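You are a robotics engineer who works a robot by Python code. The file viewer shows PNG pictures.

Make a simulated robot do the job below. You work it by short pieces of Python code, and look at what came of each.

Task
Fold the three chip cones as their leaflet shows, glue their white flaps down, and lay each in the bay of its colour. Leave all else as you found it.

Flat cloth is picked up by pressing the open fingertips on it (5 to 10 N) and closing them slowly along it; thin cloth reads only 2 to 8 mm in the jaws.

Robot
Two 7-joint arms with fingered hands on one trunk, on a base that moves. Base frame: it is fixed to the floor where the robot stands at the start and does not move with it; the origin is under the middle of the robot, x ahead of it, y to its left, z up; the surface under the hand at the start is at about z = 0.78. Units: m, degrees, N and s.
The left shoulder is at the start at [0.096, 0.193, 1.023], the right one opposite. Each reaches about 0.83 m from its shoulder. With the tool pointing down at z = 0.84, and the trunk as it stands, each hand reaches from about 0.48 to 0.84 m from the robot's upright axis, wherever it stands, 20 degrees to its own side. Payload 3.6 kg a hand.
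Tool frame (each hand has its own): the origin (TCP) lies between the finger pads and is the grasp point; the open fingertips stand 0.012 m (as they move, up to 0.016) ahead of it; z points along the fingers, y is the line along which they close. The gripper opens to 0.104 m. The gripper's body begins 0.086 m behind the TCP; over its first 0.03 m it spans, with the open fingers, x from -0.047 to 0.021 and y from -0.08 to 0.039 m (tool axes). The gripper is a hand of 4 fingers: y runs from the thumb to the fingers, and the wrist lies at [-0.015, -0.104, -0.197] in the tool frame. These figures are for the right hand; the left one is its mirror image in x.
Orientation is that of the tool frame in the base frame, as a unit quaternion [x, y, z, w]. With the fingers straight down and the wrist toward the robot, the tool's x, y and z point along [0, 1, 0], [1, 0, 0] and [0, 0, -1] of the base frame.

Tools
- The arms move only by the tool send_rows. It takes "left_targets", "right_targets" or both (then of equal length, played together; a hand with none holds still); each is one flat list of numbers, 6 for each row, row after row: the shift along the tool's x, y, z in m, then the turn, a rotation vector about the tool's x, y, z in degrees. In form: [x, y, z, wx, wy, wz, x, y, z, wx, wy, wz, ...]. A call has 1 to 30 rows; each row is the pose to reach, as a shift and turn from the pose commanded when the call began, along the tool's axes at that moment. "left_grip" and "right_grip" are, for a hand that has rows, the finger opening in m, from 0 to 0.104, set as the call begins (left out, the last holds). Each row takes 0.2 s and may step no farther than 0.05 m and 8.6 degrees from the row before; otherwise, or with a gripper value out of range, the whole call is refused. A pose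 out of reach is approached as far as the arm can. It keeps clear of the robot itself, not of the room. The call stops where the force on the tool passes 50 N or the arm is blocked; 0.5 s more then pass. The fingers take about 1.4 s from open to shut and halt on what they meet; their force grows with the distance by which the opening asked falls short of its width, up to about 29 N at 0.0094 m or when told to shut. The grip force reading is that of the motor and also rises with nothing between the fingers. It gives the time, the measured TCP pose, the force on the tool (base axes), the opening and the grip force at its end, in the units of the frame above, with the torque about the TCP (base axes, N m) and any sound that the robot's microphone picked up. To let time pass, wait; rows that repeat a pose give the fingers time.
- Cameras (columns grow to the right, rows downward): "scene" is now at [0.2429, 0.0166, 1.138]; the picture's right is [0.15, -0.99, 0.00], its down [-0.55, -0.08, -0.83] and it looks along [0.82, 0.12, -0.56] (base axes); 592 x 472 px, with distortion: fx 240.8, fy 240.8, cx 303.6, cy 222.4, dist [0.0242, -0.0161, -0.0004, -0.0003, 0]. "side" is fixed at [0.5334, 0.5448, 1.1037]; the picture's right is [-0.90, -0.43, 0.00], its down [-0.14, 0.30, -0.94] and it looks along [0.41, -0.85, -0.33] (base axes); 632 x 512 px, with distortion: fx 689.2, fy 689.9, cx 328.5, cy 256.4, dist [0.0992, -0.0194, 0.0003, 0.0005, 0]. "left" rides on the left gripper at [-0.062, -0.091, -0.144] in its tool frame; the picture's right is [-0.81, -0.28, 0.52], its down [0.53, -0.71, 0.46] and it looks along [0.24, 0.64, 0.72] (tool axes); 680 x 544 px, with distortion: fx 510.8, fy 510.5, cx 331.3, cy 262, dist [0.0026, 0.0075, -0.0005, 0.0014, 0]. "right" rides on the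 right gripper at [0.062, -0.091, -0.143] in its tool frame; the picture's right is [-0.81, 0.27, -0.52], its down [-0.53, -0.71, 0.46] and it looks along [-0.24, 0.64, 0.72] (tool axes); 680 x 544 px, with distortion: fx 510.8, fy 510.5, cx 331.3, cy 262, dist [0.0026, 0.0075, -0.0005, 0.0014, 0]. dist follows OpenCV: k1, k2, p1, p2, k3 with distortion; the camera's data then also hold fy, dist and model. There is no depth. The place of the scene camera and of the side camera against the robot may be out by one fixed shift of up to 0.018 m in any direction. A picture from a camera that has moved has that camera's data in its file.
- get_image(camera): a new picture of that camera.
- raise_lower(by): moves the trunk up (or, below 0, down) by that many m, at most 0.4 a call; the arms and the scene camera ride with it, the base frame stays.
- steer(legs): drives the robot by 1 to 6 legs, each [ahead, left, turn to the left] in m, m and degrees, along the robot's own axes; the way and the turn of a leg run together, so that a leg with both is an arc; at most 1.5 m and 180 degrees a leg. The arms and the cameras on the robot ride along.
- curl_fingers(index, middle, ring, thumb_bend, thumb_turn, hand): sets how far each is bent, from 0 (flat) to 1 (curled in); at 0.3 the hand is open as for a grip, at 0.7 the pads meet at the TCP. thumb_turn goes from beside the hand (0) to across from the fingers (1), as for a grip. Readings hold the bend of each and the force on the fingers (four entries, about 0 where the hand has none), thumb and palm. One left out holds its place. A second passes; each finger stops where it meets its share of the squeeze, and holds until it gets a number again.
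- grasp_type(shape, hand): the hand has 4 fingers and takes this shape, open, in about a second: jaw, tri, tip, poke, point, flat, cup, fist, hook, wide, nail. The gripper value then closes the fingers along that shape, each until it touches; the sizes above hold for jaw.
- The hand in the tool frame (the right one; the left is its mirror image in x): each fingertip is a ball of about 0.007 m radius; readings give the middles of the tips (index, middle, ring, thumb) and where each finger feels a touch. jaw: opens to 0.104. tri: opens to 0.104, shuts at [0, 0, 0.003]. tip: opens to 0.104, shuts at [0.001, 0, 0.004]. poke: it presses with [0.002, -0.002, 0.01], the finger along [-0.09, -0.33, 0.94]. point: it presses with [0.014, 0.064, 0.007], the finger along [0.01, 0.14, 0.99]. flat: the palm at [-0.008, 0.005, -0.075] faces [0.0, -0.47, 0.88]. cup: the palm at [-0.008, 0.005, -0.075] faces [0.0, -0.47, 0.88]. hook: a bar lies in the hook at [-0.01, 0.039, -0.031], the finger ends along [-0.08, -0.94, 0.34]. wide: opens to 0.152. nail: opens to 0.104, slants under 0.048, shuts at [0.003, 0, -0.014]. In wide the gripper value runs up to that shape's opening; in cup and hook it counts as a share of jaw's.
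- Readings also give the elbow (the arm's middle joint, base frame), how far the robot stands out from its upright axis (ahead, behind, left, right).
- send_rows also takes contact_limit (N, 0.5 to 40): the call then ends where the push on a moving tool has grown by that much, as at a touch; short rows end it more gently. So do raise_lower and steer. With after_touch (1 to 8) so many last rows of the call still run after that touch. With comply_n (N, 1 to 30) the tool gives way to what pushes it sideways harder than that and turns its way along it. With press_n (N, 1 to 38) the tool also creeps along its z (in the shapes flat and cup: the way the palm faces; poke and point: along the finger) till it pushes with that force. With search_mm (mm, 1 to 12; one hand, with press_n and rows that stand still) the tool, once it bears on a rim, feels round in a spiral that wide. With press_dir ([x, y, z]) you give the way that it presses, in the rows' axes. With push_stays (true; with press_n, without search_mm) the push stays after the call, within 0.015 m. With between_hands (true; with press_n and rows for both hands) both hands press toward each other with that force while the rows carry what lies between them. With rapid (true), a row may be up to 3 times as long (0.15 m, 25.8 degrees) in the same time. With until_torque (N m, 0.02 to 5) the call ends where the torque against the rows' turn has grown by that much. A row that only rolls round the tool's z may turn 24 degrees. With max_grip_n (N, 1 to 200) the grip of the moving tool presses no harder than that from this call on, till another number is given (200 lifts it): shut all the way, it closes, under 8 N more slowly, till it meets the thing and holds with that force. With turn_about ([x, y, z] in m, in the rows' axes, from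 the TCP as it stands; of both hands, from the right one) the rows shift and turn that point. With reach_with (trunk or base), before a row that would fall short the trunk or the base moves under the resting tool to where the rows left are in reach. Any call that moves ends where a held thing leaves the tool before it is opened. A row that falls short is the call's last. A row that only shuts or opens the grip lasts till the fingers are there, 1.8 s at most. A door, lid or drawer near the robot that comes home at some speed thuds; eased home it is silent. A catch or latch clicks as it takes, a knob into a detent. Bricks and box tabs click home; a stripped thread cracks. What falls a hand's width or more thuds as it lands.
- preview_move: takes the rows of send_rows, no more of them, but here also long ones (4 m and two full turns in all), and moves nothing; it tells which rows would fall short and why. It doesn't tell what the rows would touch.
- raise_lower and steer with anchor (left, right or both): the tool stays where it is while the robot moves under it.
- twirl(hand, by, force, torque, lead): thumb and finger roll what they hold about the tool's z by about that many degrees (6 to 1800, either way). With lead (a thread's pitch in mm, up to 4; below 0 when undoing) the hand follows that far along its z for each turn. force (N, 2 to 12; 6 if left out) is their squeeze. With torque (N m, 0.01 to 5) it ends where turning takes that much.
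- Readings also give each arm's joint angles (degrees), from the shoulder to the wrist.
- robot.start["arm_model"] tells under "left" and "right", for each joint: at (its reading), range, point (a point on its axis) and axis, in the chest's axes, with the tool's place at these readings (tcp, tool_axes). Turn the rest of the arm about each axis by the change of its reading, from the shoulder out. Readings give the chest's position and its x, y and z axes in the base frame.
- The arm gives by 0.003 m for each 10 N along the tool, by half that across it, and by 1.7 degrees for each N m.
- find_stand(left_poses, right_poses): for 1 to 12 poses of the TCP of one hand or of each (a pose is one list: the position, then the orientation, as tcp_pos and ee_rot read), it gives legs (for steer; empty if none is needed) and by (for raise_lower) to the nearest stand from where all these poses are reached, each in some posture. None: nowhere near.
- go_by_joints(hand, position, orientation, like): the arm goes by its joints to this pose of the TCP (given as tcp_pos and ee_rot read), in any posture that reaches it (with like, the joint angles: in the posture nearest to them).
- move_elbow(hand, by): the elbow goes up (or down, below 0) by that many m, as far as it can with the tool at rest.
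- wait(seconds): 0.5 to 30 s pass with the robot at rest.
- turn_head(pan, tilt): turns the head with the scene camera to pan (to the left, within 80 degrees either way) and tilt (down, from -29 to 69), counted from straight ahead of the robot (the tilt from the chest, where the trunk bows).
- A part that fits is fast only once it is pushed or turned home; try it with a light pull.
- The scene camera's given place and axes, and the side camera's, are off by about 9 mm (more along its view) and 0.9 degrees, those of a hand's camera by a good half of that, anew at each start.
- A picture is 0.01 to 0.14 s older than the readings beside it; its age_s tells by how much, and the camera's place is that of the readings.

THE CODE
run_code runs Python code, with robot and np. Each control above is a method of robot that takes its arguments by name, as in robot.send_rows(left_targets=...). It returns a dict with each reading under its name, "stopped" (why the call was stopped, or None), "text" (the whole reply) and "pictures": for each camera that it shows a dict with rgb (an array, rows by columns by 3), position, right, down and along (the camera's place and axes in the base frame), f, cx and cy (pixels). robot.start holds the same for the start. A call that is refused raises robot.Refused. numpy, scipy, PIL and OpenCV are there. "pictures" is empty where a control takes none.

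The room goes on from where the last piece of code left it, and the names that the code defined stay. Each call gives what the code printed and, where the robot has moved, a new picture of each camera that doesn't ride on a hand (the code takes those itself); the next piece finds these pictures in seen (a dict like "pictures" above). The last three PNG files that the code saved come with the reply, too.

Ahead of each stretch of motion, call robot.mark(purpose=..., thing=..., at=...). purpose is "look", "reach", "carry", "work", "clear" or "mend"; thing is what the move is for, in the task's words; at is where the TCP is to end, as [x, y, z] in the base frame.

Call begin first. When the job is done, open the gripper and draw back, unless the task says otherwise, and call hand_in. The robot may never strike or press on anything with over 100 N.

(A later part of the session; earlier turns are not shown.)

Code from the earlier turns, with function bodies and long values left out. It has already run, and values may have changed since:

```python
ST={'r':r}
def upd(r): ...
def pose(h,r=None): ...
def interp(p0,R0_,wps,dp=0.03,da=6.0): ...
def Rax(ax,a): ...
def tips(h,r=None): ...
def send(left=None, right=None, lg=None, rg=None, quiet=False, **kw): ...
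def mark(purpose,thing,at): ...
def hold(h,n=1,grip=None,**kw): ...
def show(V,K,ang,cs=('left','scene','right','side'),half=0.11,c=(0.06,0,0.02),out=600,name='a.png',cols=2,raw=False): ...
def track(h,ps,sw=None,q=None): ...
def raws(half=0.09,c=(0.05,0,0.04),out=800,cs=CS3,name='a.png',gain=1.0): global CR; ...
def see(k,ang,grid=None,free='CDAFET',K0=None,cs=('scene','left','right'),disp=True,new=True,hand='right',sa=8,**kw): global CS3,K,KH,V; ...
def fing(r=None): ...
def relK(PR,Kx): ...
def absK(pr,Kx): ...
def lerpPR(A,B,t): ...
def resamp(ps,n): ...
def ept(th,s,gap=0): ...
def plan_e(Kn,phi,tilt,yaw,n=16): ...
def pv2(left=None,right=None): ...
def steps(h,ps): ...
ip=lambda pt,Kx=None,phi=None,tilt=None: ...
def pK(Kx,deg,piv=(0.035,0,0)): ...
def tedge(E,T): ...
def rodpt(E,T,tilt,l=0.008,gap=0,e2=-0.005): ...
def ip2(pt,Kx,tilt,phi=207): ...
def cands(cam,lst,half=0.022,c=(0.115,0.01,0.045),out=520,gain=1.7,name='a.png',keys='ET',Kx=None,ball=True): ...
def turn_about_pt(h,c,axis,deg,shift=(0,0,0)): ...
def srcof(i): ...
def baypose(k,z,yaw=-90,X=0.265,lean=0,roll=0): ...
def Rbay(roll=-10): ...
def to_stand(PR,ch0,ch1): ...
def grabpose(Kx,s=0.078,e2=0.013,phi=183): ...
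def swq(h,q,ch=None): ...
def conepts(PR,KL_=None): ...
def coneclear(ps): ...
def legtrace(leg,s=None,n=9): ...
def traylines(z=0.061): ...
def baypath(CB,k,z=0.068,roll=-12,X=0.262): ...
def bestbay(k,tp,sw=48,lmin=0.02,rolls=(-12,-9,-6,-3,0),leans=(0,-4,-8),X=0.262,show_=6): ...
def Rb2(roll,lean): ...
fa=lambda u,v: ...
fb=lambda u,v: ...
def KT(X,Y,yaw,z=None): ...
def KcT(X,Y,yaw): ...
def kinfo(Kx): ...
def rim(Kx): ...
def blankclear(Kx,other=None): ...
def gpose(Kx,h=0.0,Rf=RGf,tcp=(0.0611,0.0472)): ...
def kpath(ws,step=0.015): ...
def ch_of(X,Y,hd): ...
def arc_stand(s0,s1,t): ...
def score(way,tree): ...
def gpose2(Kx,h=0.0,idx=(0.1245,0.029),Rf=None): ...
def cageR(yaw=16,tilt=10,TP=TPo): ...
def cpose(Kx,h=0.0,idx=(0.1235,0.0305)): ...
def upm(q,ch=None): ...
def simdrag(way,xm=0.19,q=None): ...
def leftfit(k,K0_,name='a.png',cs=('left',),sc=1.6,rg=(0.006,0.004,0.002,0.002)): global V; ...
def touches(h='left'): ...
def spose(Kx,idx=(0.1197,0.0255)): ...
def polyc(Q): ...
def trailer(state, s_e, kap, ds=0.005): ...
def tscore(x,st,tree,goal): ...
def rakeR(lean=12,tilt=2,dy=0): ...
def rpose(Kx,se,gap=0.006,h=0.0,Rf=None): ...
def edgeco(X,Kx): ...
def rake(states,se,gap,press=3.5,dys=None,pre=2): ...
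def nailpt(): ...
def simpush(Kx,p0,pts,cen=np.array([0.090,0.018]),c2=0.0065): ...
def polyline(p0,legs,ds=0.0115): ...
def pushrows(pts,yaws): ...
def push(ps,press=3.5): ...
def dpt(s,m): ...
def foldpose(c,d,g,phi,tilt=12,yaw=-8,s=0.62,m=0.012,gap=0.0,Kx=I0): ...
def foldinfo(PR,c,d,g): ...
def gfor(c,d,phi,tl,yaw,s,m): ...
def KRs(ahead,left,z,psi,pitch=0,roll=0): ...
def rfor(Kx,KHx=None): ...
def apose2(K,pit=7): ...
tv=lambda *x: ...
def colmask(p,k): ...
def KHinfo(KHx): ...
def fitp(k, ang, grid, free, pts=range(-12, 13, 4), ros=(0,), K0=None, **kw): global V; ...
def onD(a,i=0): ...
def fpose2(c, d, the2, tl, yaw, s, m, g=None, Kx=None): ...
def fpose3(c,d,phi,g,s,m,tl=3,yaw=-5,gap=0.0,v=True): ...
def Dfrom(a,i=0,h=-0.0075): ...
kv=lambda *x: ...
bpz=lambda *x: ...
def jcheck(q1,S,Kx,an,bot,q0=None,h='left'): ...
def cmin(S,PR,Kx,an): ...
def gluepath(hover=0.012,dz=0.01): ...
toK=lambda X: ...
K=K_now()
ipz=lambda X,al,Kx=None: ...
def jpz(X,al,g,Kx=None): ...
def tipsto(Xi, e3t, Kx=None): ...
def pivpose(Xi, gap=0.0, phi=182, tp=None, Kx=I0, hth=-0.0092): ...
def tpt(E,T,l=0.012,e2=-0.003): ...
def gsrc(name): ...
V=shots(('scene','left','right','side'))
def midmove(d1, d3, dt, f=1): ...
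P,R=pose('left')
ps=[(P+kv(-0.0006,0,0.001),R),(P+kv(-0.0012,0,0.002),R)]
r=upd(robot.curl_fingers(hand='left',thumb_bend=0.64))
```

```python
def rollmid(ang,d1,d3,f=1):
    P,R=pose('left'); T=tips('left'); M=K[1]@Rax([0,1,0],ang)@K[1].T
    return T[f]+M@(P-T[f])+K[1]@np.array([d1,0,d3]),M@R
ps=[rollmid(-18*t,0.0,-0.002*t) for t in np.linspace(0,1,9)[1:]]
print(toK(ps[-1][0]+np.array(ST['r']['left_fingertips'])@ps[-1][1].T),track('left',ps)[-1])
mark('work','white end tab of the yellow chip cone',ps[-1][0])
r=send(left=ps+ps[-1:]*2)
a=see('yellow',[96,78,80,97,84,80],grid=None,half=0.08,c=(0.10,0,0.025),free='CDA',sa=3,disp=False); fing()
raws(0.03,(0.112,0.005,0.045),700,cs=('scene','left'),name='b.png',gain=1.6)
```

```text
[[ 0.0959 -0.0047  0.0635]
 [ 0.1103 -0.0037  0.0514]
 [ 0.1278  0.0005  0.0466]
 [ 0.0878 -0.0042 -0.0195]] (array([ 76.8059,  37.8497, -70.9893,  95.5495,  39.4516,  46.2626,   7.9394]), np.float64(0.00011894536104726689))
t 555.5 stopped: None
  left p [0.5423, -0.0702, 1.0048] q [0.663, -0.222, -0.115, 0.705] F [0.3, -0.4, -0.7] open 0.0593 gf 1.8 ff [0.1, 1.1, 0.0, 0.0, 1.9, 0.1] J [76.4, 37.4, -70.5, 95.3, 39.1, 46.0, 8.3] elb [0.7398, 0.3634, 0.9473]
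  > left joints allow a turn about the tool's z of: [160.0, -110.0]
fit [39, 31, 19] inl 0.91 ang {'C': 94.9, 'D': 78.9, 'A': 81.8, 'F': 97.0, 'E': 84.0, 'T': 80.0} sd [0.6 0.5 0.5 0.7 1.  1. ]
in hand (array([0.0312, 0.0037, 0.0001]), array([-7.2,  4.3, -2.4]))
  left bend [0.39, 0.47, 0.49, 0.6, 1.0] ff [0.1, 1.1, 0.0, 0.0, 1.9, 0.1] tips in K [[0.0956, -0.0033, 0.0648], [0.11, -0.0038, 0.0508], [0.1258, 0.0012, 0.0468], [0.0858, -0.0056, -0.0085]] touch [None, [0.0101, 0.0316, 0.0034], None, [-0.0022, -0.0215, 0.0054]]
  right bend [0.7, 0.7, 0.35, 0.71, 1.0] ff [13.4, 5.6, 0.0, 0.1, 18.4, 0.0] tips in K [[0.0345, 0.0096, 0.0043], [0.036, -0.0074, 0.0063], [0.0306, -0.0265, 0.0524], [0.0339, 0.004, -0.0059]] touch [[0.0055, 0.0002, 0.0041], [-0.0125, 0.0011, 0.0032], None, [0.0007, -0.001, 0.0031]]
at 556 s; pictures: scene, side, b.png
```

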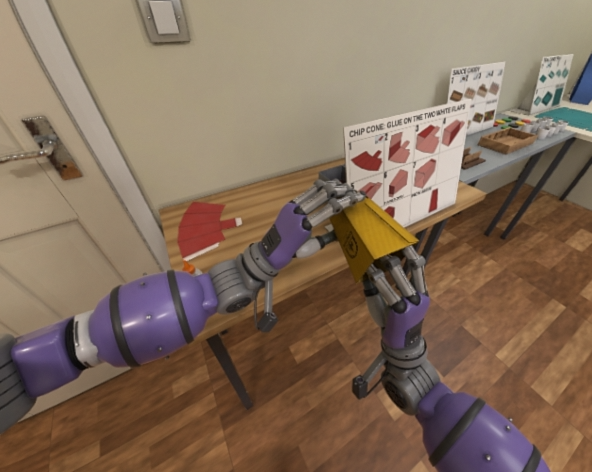

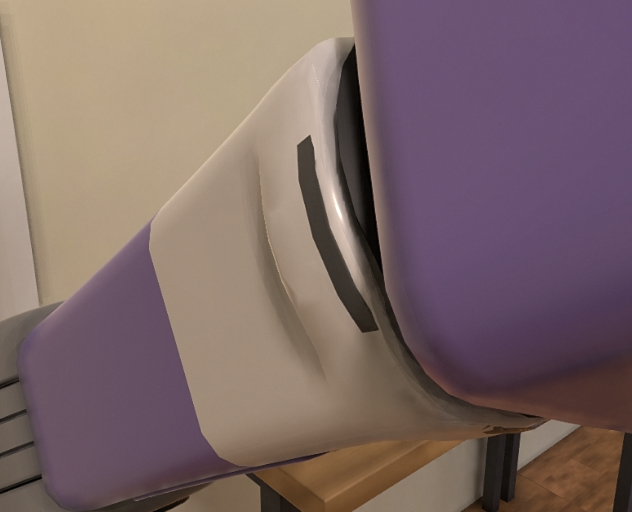

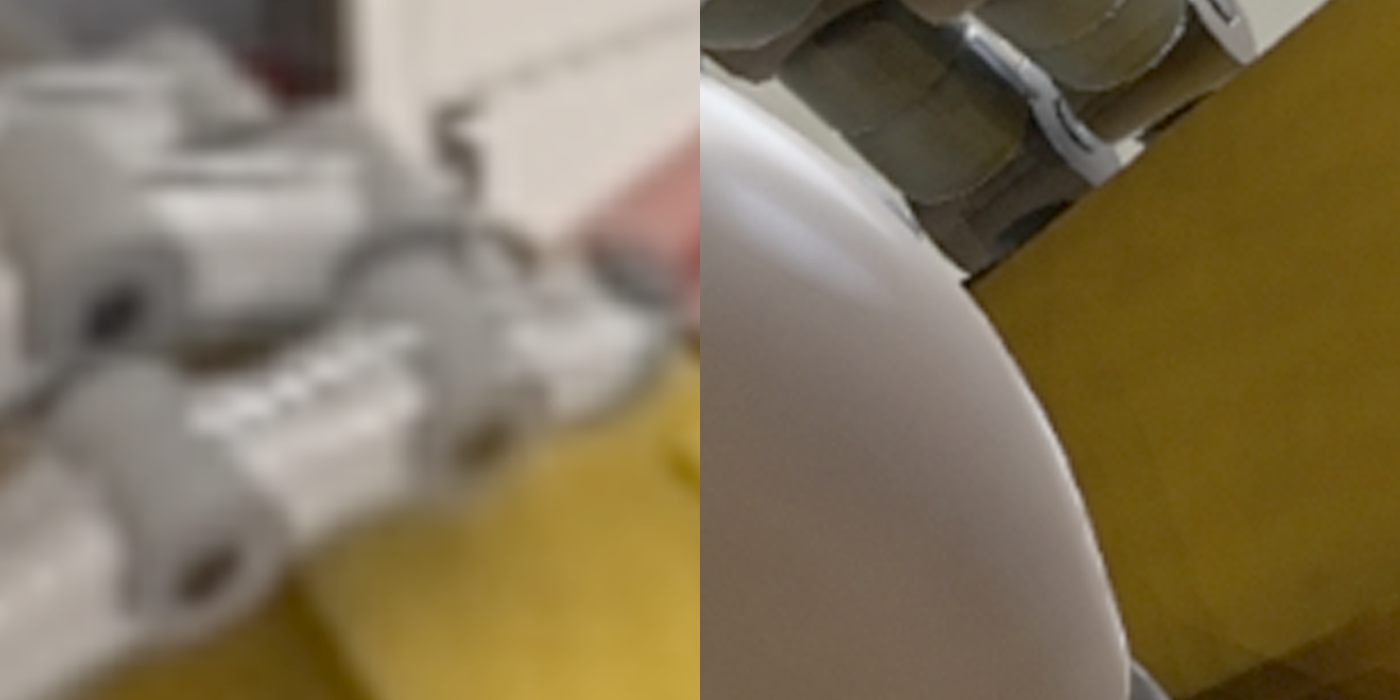

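```python
mark('work','white end tab of the yellow chip cone',pose('left')[0])
P,R=pose('left'); r=send(left=[(P+kv(0,0,-0.001),R)],max_grip_n=7,quiet=True)
r=upd(robot.curl_fingers(hand='left',thumb_bend=0.76)); print(r['time_s'])
a=see('yellow',[96,78,80,97,84,80],grid=None,half=0.08,c=(0.10,0,0.025),free='CDA',sa=3,disp=False); fing()
raws(0.04,(0.112,0.005,0.035),700,cs=('scene','left','right'),name='b.png',gain=1.6)
```

```text
557.3
fit [38, 30, 16] inl 0.95 ang {'C': 96.0, 'D': 77.8, 'A': 80.8, 'F': 97.0, 'E': 84.0, 'T': 80.0} sd [0.6 0.5 0.4 0.7 0.9 0.9]
in hand (array([0.0317, 0.0033, 0.0003]), array([-6.6,  4.9, -2.9]))
  left bend [0.39, 0.47, 0.49, 0.6, 1.0] ff [0.0, 2.0, 0.5, 0.0, 4.2, 0.0] tips in K [[0.0947, -0.0044, 0.0633], [0.1086, -0.005, 0.0501], [0.1249, 0.0001, 0.0456], [0.0862, -0.0055, -0.0072]] touch [None, [0.011, 0.0334, 0.0055], [0.0231, 0.0313, -0.0007], [-0.0017, -0.0183, 0.0049]]
  right bend [0.7, 0.7, 0.35, 0.71, 1.0] ff [13.8, 5.9, 0.1, 0.0, 18.1, 0.1] tips in K [[0.035, 0.0092, 0.0046], [0.0363, -0.0079, 0.0065], [0.0303, -0.0273, 0.0525], [0.0344, 0.0037, -0.0056]] touch [[0.0058, 0.0002, 0.0038], [-0.0124, 0.0011, 0.0032], None, [0.001, -0.0013, 0.004]]
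at 557 s; pictures: scene, side, b.png
```

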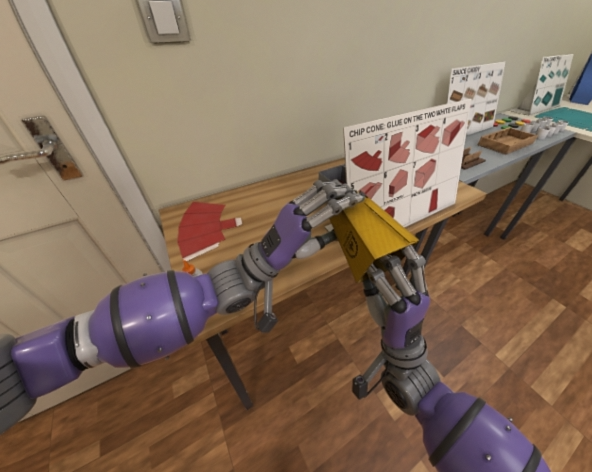

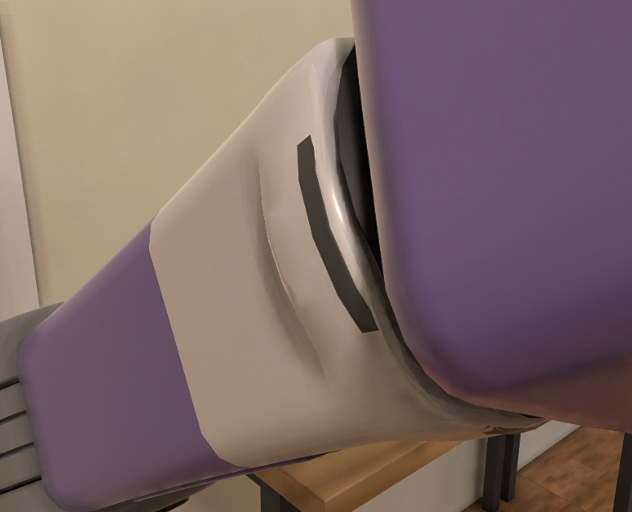

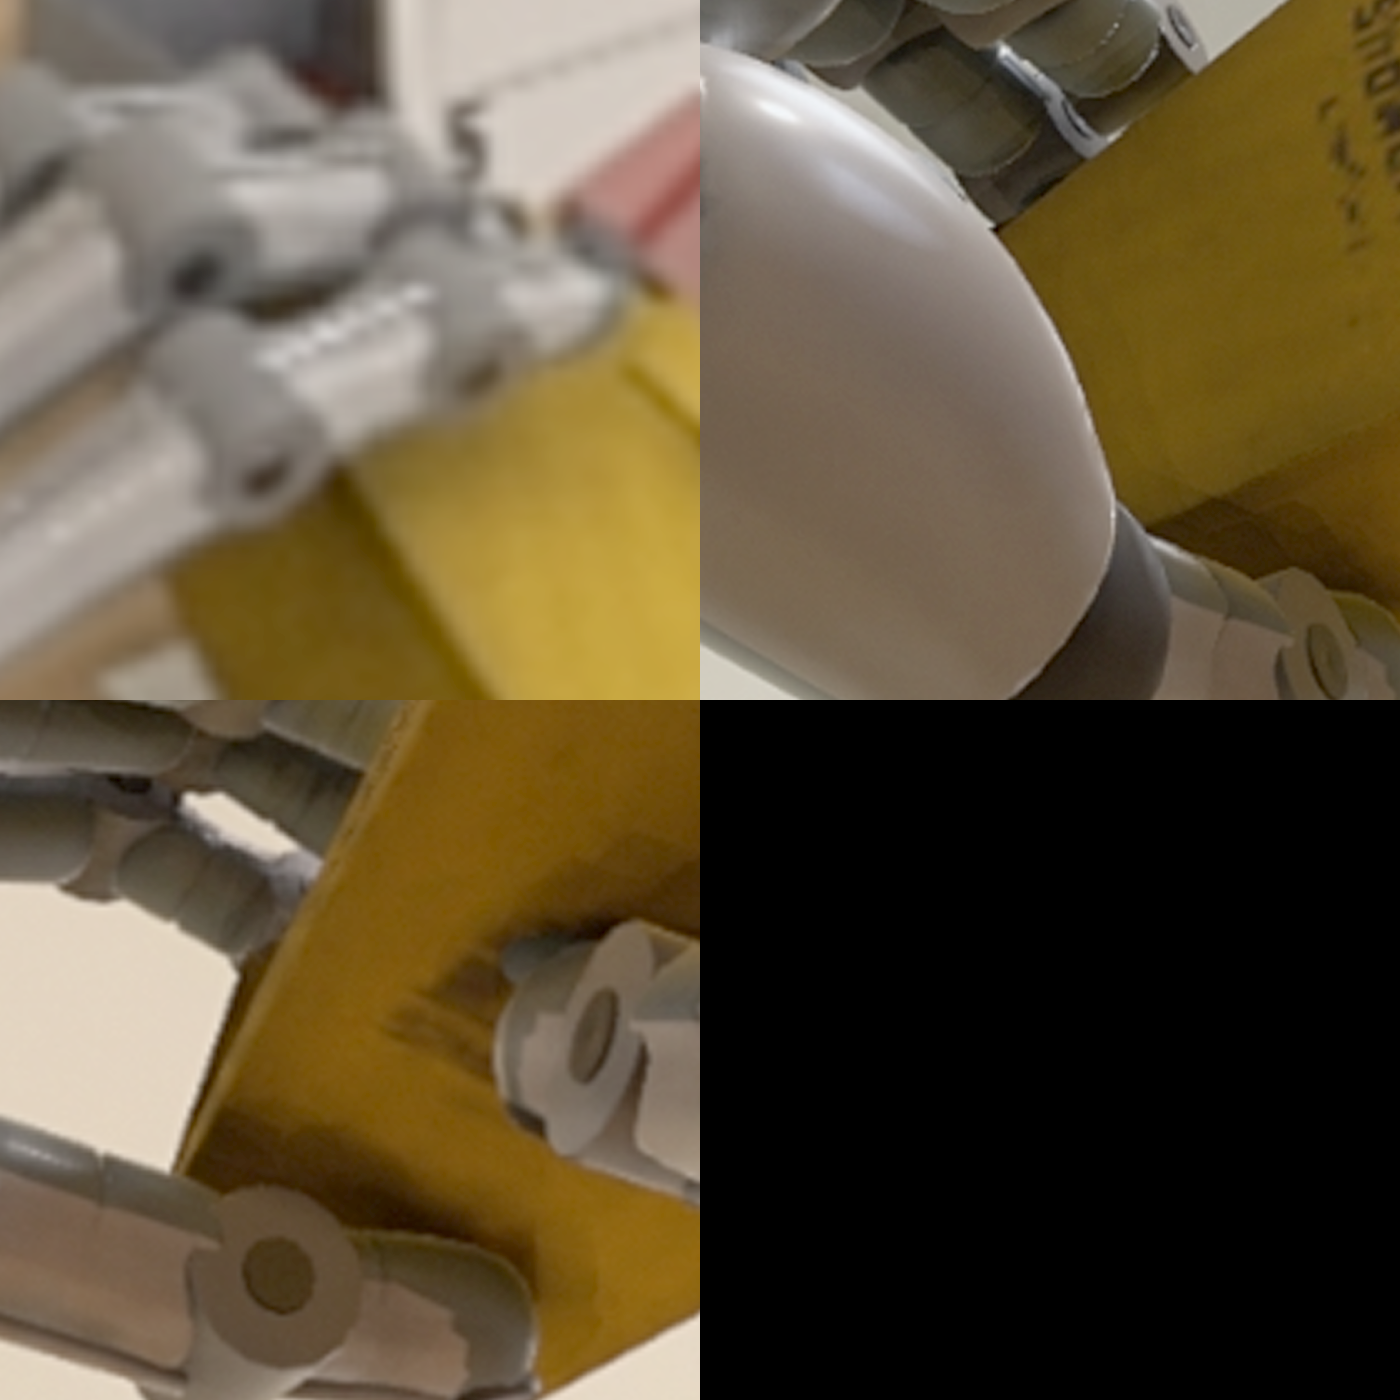

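```python
r=upd(robot.wait(seconds=3)); fing(); T_PRESS=r['time_s']
```

```text
left bend [0.39, 0.47, 0.49, 0.6, 1.0] ff [0.0, 2.1, 0.4, 0.1, 4.3, 0.0] tips in K [[0.0947, -0.0044, 0.0634], [0.1087, -0.0049, 0.0502], [0.125, 0.0001, 0.0457], [0.0862, -0.0055, -0.0071]] touch [None, [0.0103, 0.0338, 0.0046], [0.0238, 0.0308, 0.0004], [-0.0014, -0.0176, 0.0048]]
  right bend [0.7, 0.7, 0.35, 0.71, 1.0] ff [13.7, 6.0, 0.1, 0.0, 18.0, 0.0] tips in K [[0.035, 0.0092, 0.0046], [0.0364, -0.0078, 0.0065], [0.0304, -0.0273, 0.0524], [0.0345, 0.0037, -0.0057]] touch [[0.0053, 0.0005, 0.0042], [-0.0118, 0.0012, 0.003], None, [0.0009, -0.0013, 0.0026]]
at 560 s; pictures: scene, side
```

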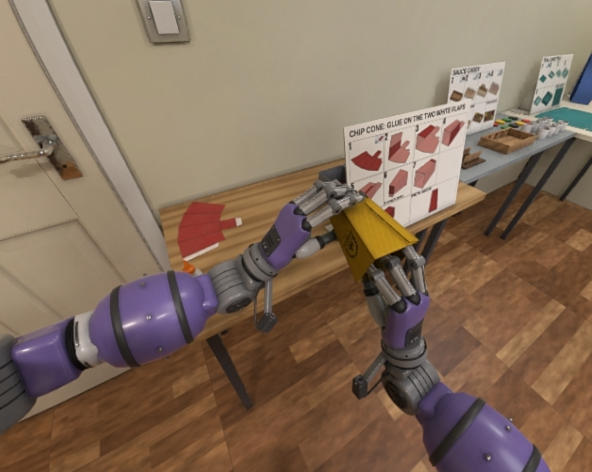

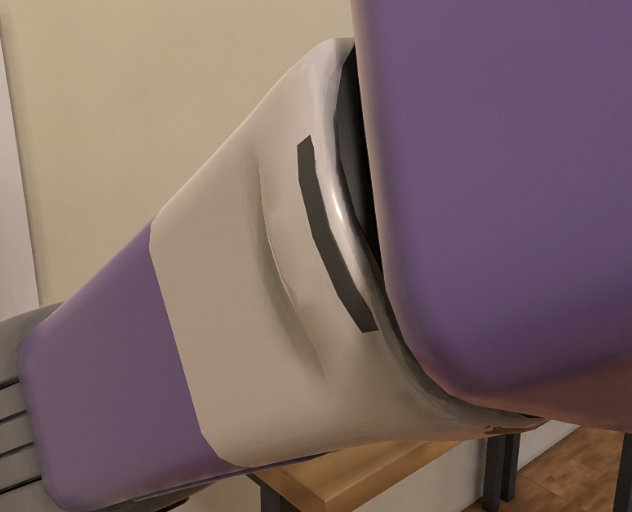

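```python
mark('work','white end tab of the yellow chip cone',pose('left')[0])
P,R=pose('left'); r=send(left=[(P+kv(0.0005,0,-0.0008),R),(P+kv(0.0005,0,-0.0015),R)],max_grip_n=11,quiet=True); fing()
r=upd(robot.curl_fingers(hand='left',thumb_bend=0.82)); print(r['time_s'])
a=see('yellow',[96,78,80,97,84,80],grid=None,half=0.08,c=(0.10,0,0.025),free='CDA',sa=3,disp=False); fing()
raws(0.04,(0.112,0.005,0.035),700,cs=('scene','left'),name='b.png',gain=1.6)
```

```text
left bend [0.39, 0.47, 0.49, 0.6, 1.0] ff [0.0, 2.2, 0.5, 0.1, 3.7, 0.0] tips in K [[0.0968, -0.005, 0.0622], [0.1108, -0.0056, 0.0491], [0.1271, -0.0006, 0.0446], [0.0868, -0.0062, -0.0082]] touch [None, [0.0109, 0.0334, 0.0045], [0.0234, 0.0314, -0.0001], [-0.0032, -0.0181, 0.0052]]
  right bend [0.7, 0.7, 0.35, 0.71, 1.0] ff [13.5, 5.8, 0.0, 0.1, 18.1, 0.0] tips in K [[0.035, 0.0092, 0.0044], [0.0363, -0.0078, 0.0063], [0.0305, -0.0272, 0.0523], [0.0344, 0.0037, -0.0059]] touch [[0.0057, 0.0004, 0.0047], [-0.0125, 0.0015, 0.0028], None, [0.0009, -0.0013, 0.0029]]
561.8
fit [37, 29, 25] inl 0.96 ang {'C': 95.7, 'D': 77.1, 'A': 80.5, 'F': 97.0, 'E': 84.0, 'T': 80.0} sd [0.6 0.5 0.5 0.8 0.9 1. ]
in hand (array([0.0317, 0.0024, 0.0001]), array([-7.4,  4.7, -2.5]))
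  left bend [0.39, 0.46, 0.48, 0.65, 1.0] ff [0.1, 3.8, 0.8, 0.0, 6.6, 0.0] tips in K [[0.0967, -0.0047, 0.0615], [0.1113, -0.005, 0.0496], [0.1263, 0.0002, 0.0444], [0.0877, -0.0068, -0.0069]] touch [None, [0.0117, 0.0339, 0.0049], [0.0236, 0.0325, 0.0003], [-0.0031, -0.0157, 0.0041]]
  right bend [0.7, 0.7, 0.35, 0.71, 1.0] ff [13.6, 6.2, 0.2, 0.0, 17.8, 0.1] tips in K [[0.0349, 0.0083, 0.0044], [0.0365, -0.0087, 0.0064], [0.0308, -0.0279, 0.0525], [0.0344, 0.0027, -0.0059]] touch [[0.0057, 0.0, 0.0039], [-0.0126, 0.0007, 0.0023], None, [0.0021, -0.001, 0.0031]]
at 562 s; pictures: scene, side, b.png
```

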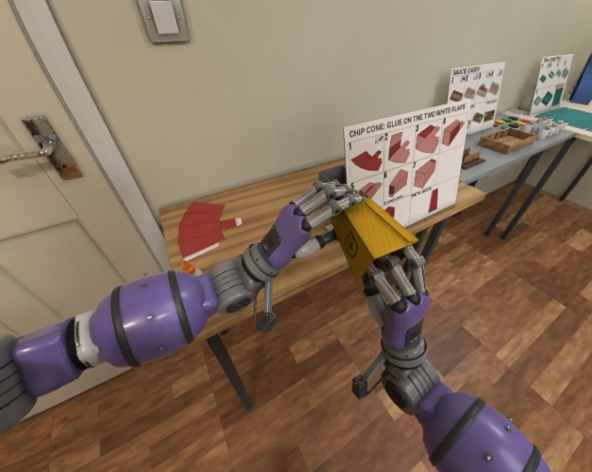

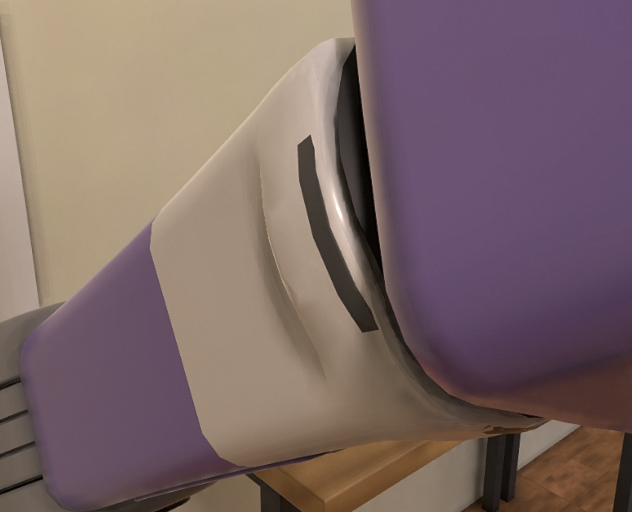

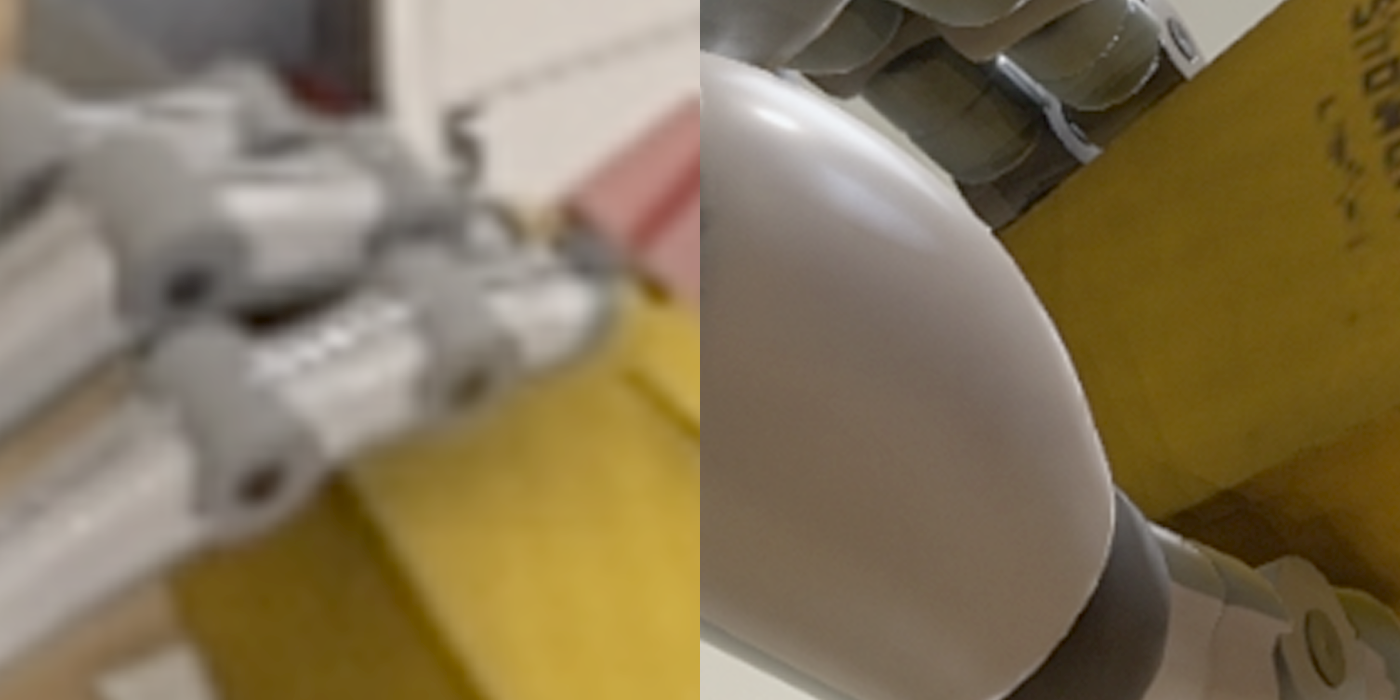

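```python
mark('work','white end tab of the yellow chip cone',pose('left')[0])
r=upd(robot.wait(seconds=18)); r=upd(robot.wait(seconds=18)); fing()
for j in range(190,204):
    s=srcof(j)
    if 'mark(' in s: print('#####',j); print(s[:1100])
```

```text
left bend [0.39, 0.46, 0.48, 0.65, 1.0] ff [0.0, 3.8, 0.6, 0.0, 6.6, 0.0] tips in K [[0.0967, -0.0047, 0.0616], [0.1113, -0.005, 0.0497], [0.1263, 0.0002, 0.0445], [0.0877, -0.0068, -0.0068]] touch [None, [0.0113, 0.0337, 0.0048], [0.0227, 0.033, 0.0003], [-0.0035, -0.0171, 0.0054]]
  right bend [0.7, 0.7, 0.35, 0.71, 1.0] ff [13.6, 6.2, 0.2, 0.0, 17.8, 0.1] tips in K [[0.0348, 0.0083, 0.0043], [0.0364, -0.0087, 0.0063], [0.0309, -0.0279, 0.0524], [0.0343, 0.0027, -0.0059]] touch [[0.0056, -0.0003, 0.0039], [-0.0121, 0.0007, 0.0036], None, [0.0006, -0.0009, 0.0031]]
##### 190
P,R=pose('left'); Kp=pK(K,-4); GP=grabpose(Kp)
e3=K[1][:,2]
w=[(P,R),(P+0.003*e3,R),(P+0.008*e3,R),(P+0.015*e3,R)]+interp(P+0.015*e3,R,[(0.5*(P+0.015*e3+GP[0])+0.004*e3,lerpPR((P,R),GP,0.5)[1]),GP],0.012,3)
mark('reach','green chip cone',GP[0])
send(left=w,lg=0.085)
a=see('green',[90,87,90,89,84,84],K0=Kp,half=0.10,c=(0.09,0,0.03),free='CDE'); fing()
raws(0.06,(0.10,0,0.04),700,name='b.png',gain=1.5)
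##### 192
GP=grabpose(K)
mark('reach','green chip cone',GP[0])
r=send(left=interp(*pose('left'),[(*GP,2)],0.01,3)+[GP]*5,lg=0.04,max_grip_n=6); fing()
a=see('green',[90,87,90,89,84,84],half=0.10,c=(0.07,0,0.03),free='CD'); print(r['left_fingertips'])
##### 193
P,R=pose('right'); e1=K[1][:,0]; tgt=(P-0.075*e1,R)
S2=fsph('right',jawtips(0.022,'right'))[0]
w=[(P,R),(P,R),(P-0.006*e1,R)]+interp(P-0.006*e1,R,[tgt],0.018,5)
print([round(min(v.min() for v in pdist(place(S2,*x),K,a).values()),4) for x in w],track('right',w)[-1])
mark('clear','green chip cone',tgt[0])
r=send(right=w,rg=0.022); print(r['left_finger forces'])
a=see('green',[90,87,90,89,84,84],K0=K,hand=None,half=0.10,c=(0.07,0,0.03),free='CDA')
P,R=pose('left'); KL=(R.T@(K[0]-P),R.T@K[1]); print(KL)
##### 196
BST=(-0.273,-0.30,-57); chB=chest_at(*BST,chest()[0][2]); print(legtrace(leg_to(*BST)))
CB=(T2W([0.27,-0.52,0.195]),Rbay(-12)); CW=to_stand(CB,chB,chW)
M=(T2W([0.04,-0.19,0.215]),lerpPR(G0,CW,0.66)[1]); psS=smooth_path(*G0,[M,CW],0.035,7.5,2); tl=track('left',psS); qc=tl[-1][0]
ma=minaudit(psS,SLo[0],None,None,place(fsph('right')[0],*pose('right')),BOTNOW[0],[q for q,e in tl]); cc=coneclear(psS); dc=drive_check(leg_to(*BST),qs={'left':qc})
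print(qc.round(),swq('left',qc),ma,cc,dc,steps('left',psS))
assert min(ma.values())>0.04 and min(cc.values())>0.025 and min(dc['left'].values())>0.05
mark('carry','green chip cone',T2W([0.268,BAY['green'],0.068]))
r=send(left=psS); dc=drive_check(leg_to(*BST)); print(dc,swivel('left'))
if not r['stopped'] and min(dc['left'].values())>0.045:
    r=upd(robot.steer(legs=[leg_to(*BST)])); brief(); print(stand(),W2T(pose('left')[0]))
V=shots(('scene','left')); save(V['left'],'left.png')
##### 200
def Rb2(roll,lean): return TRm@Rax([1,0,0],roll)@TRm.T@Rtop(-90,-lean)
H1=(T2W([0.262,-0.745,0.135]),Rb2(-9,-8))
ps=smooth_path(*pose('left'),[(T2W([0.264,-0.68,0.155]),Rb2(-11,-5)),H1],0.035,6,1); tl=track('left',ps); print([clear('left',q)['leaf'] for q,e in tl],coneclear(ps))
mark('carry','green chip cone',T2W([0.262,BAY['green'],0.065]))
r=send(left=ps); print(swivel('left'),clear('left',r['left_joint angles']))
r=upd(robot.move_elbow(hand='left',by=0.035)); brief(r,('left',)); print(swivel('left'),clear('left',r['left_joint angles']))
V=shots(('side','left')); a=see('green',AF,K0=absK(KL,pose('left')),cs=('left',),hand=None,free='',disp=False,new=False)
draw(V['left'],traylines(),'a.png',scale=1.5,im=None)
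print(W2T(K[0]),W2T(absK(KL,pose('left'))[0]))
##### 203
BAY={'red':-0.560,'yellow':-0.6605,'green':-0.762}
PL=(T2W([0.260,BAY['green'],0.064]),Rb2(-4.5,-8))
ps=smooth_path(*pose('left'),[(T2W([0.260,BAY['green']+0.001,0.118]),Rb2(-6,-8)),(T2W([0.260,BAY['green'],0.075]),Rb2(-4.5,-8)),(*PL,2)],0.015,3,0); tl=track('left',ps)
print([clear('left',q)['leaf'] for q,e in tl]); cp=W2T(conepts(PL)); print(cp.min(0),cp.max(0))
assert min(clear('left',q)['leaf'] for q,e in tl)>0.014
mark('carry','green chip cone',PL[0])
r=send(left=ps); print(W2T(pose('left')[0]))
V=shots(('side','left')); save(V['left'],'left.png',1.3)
at 598 s; pictures: scene, side
```

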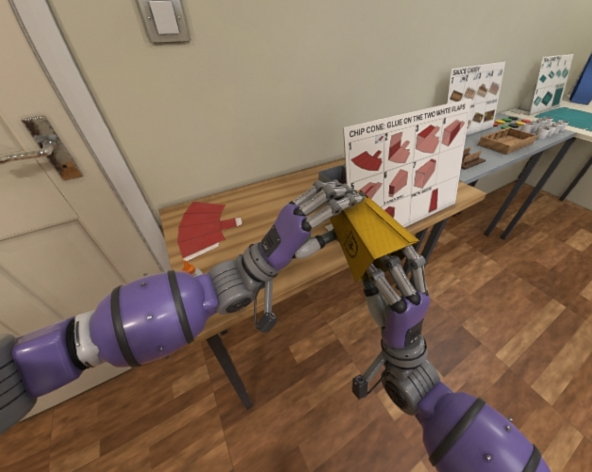

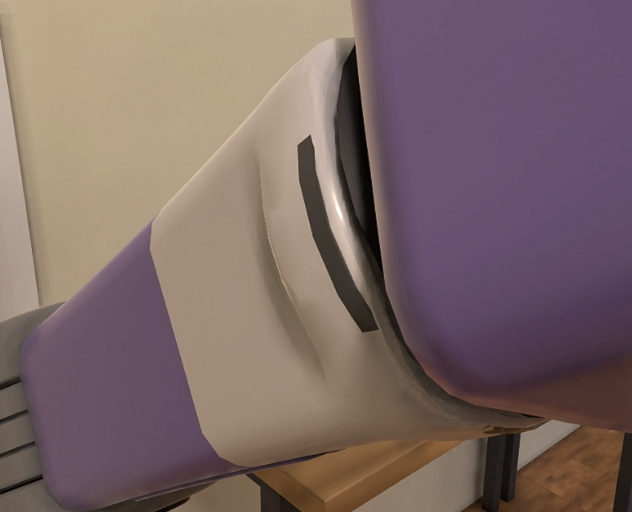

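```python
P,R=pose('left'); Kp=pK(K,-2); GP=grabpose(Kp,e2=0.011); e3=K[1][:,2]
print(toK(P),toK(GP[0]))
w=[(P,R),(P+0.002*e3,R),(P+0.005*e3,R)]+interp(P+0.005*e3,R,[GP],0.007,3)
print(len(w),track('left',w)[-1])
mark('reach','yellow chip cone',GP[0])
send(left=w,lg=0.085)
a=see('yellow',[96,78,80,97,84,84],K0=Kp,half=0.10,c=(0.09,0,0.03),free='CDAE',disp=False); fing()
raws(0.045,(0.11,0,0.035),700,name='b.png',gain=1.5,cs=('scene','left'))
```

```text
[ 0.0932 -0.0011  0.0143] [0.0771 0.011  0.0277]
7 (array([ 78.4322,  42.4762, -71.5447, 102.3083,  36.1685,  40.686 ,   6.4354]), np.float64(0.0001517744198264871))
t 601.6 stopped: None
  left p [0.5322, -0.0514, 1.0097] q [0.672, -0.272, -0.07, 0.685] F [0.2, 0.2, -0.1] open 0.0835 gf 0.0 ff [0.0, 0.1, 0.0, 0.1, 0.0, 0.0] J [78.1, 42.3, -71.3, 102.3, 35.9, 40.5, 6.6] elb [0.7525, 0.3787, 0.965]
  > left joints allow a turn about the tool's z of: [150.0, -50.0]
fit [34, 26, 30] inl 0.94 ang {'C': 95.6, 'D': 78.3, 'A': 81.3, 'F': 97.0, 'E': 77.9, 'T': 84.0} sd [0.8 0.6 0.5 0.7 1.  1.1 1.3]
in hand (array([ 0.0324,  0.0027, -0.0007]), array([-6. ,  6.5, -2.2]))
  left bend [0.37, 0.37, 0.37, 0.38, 0.98] ff [0.0, 0.1, 0.0, 0.1, 0.0, 0.0] tips in K [[0.073, 0.004, 0.0788], [0.0902, 0.0028, 0.0784], [0.1072, 0.0054, 0.0784], [0.0757, 0.0098, -0.0216]] touch None
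  right bend [0.7, 0.7, 0.35, 0.71, 1.0] ff [13.4, 5.4, 0.0, 0.1, 18.8, 0.0] tips in K [[0.0357, 0.0085, 0.0036], [0.0368, -0.0085, 0.0057], [0.0293, -0.0274, 0.0517], [0.0353, 0.0029, -0.0066]] touch [[0.0061, -0.0001, 0.0042], [-0.0117, 0.0008, 0.0032], None, [0.0011, -0.0007, 0.0034]]
at 602 s; pictures: scene, side, b.png
```

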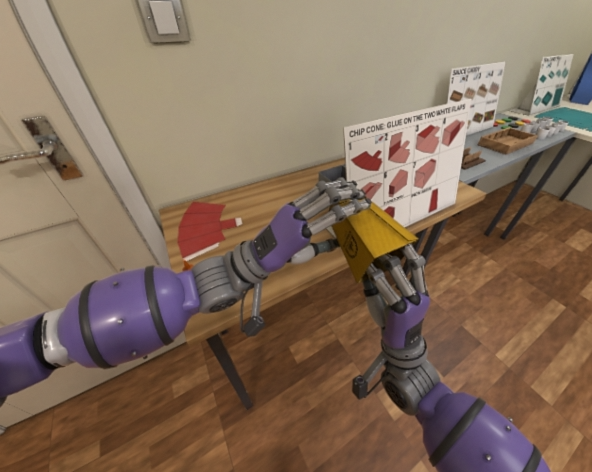

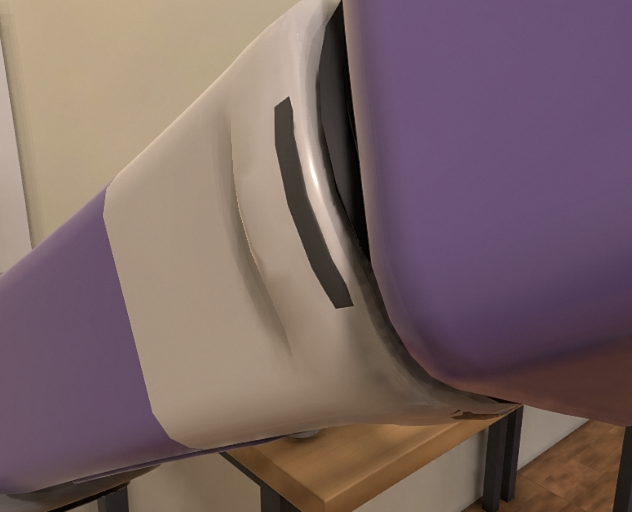

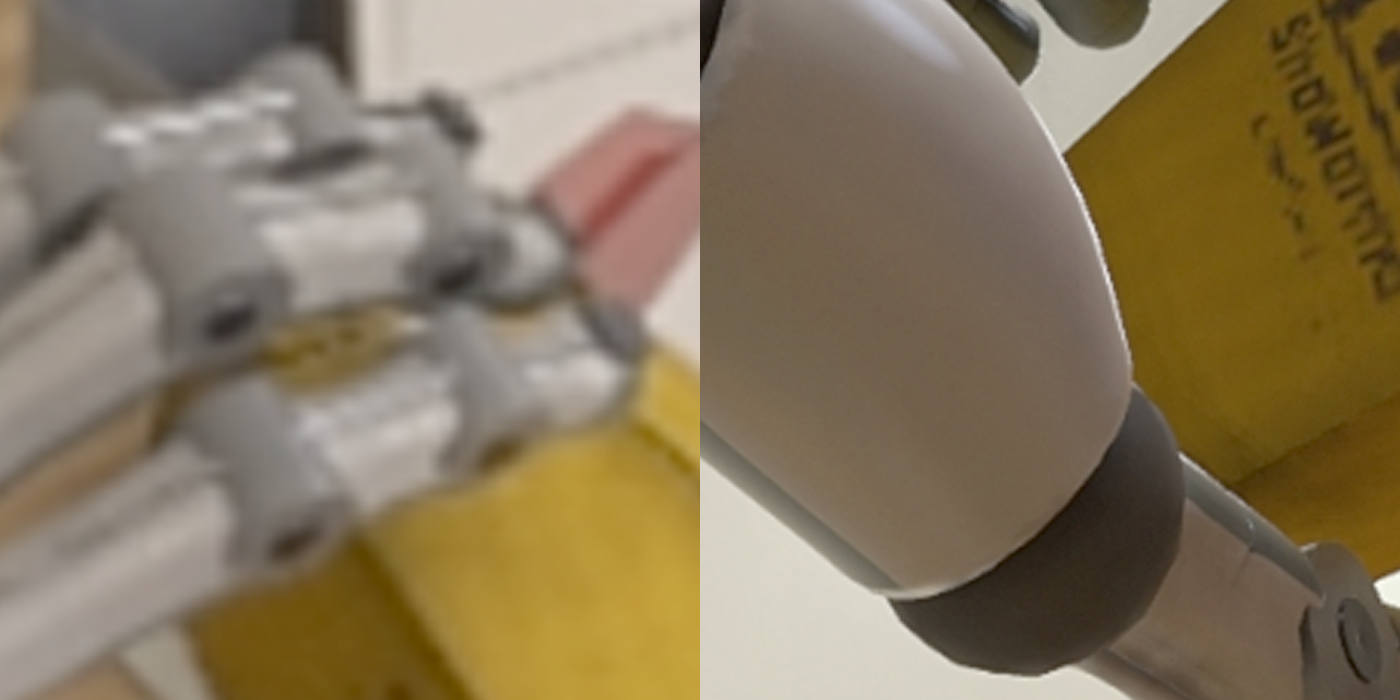

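```python
show(V,K,np.array([96,78,81,97,84,84]),cs=('scene','left','right'),cols=2,out=700,half=0.05,c=(0.11,0,0.035))
raws(0.05,(0.11,0,0.035),700,name='b.png',gain=1.7,cs=('scene','left','right'))
```

```text
at 602 s; pictures: a.png, b.png
```

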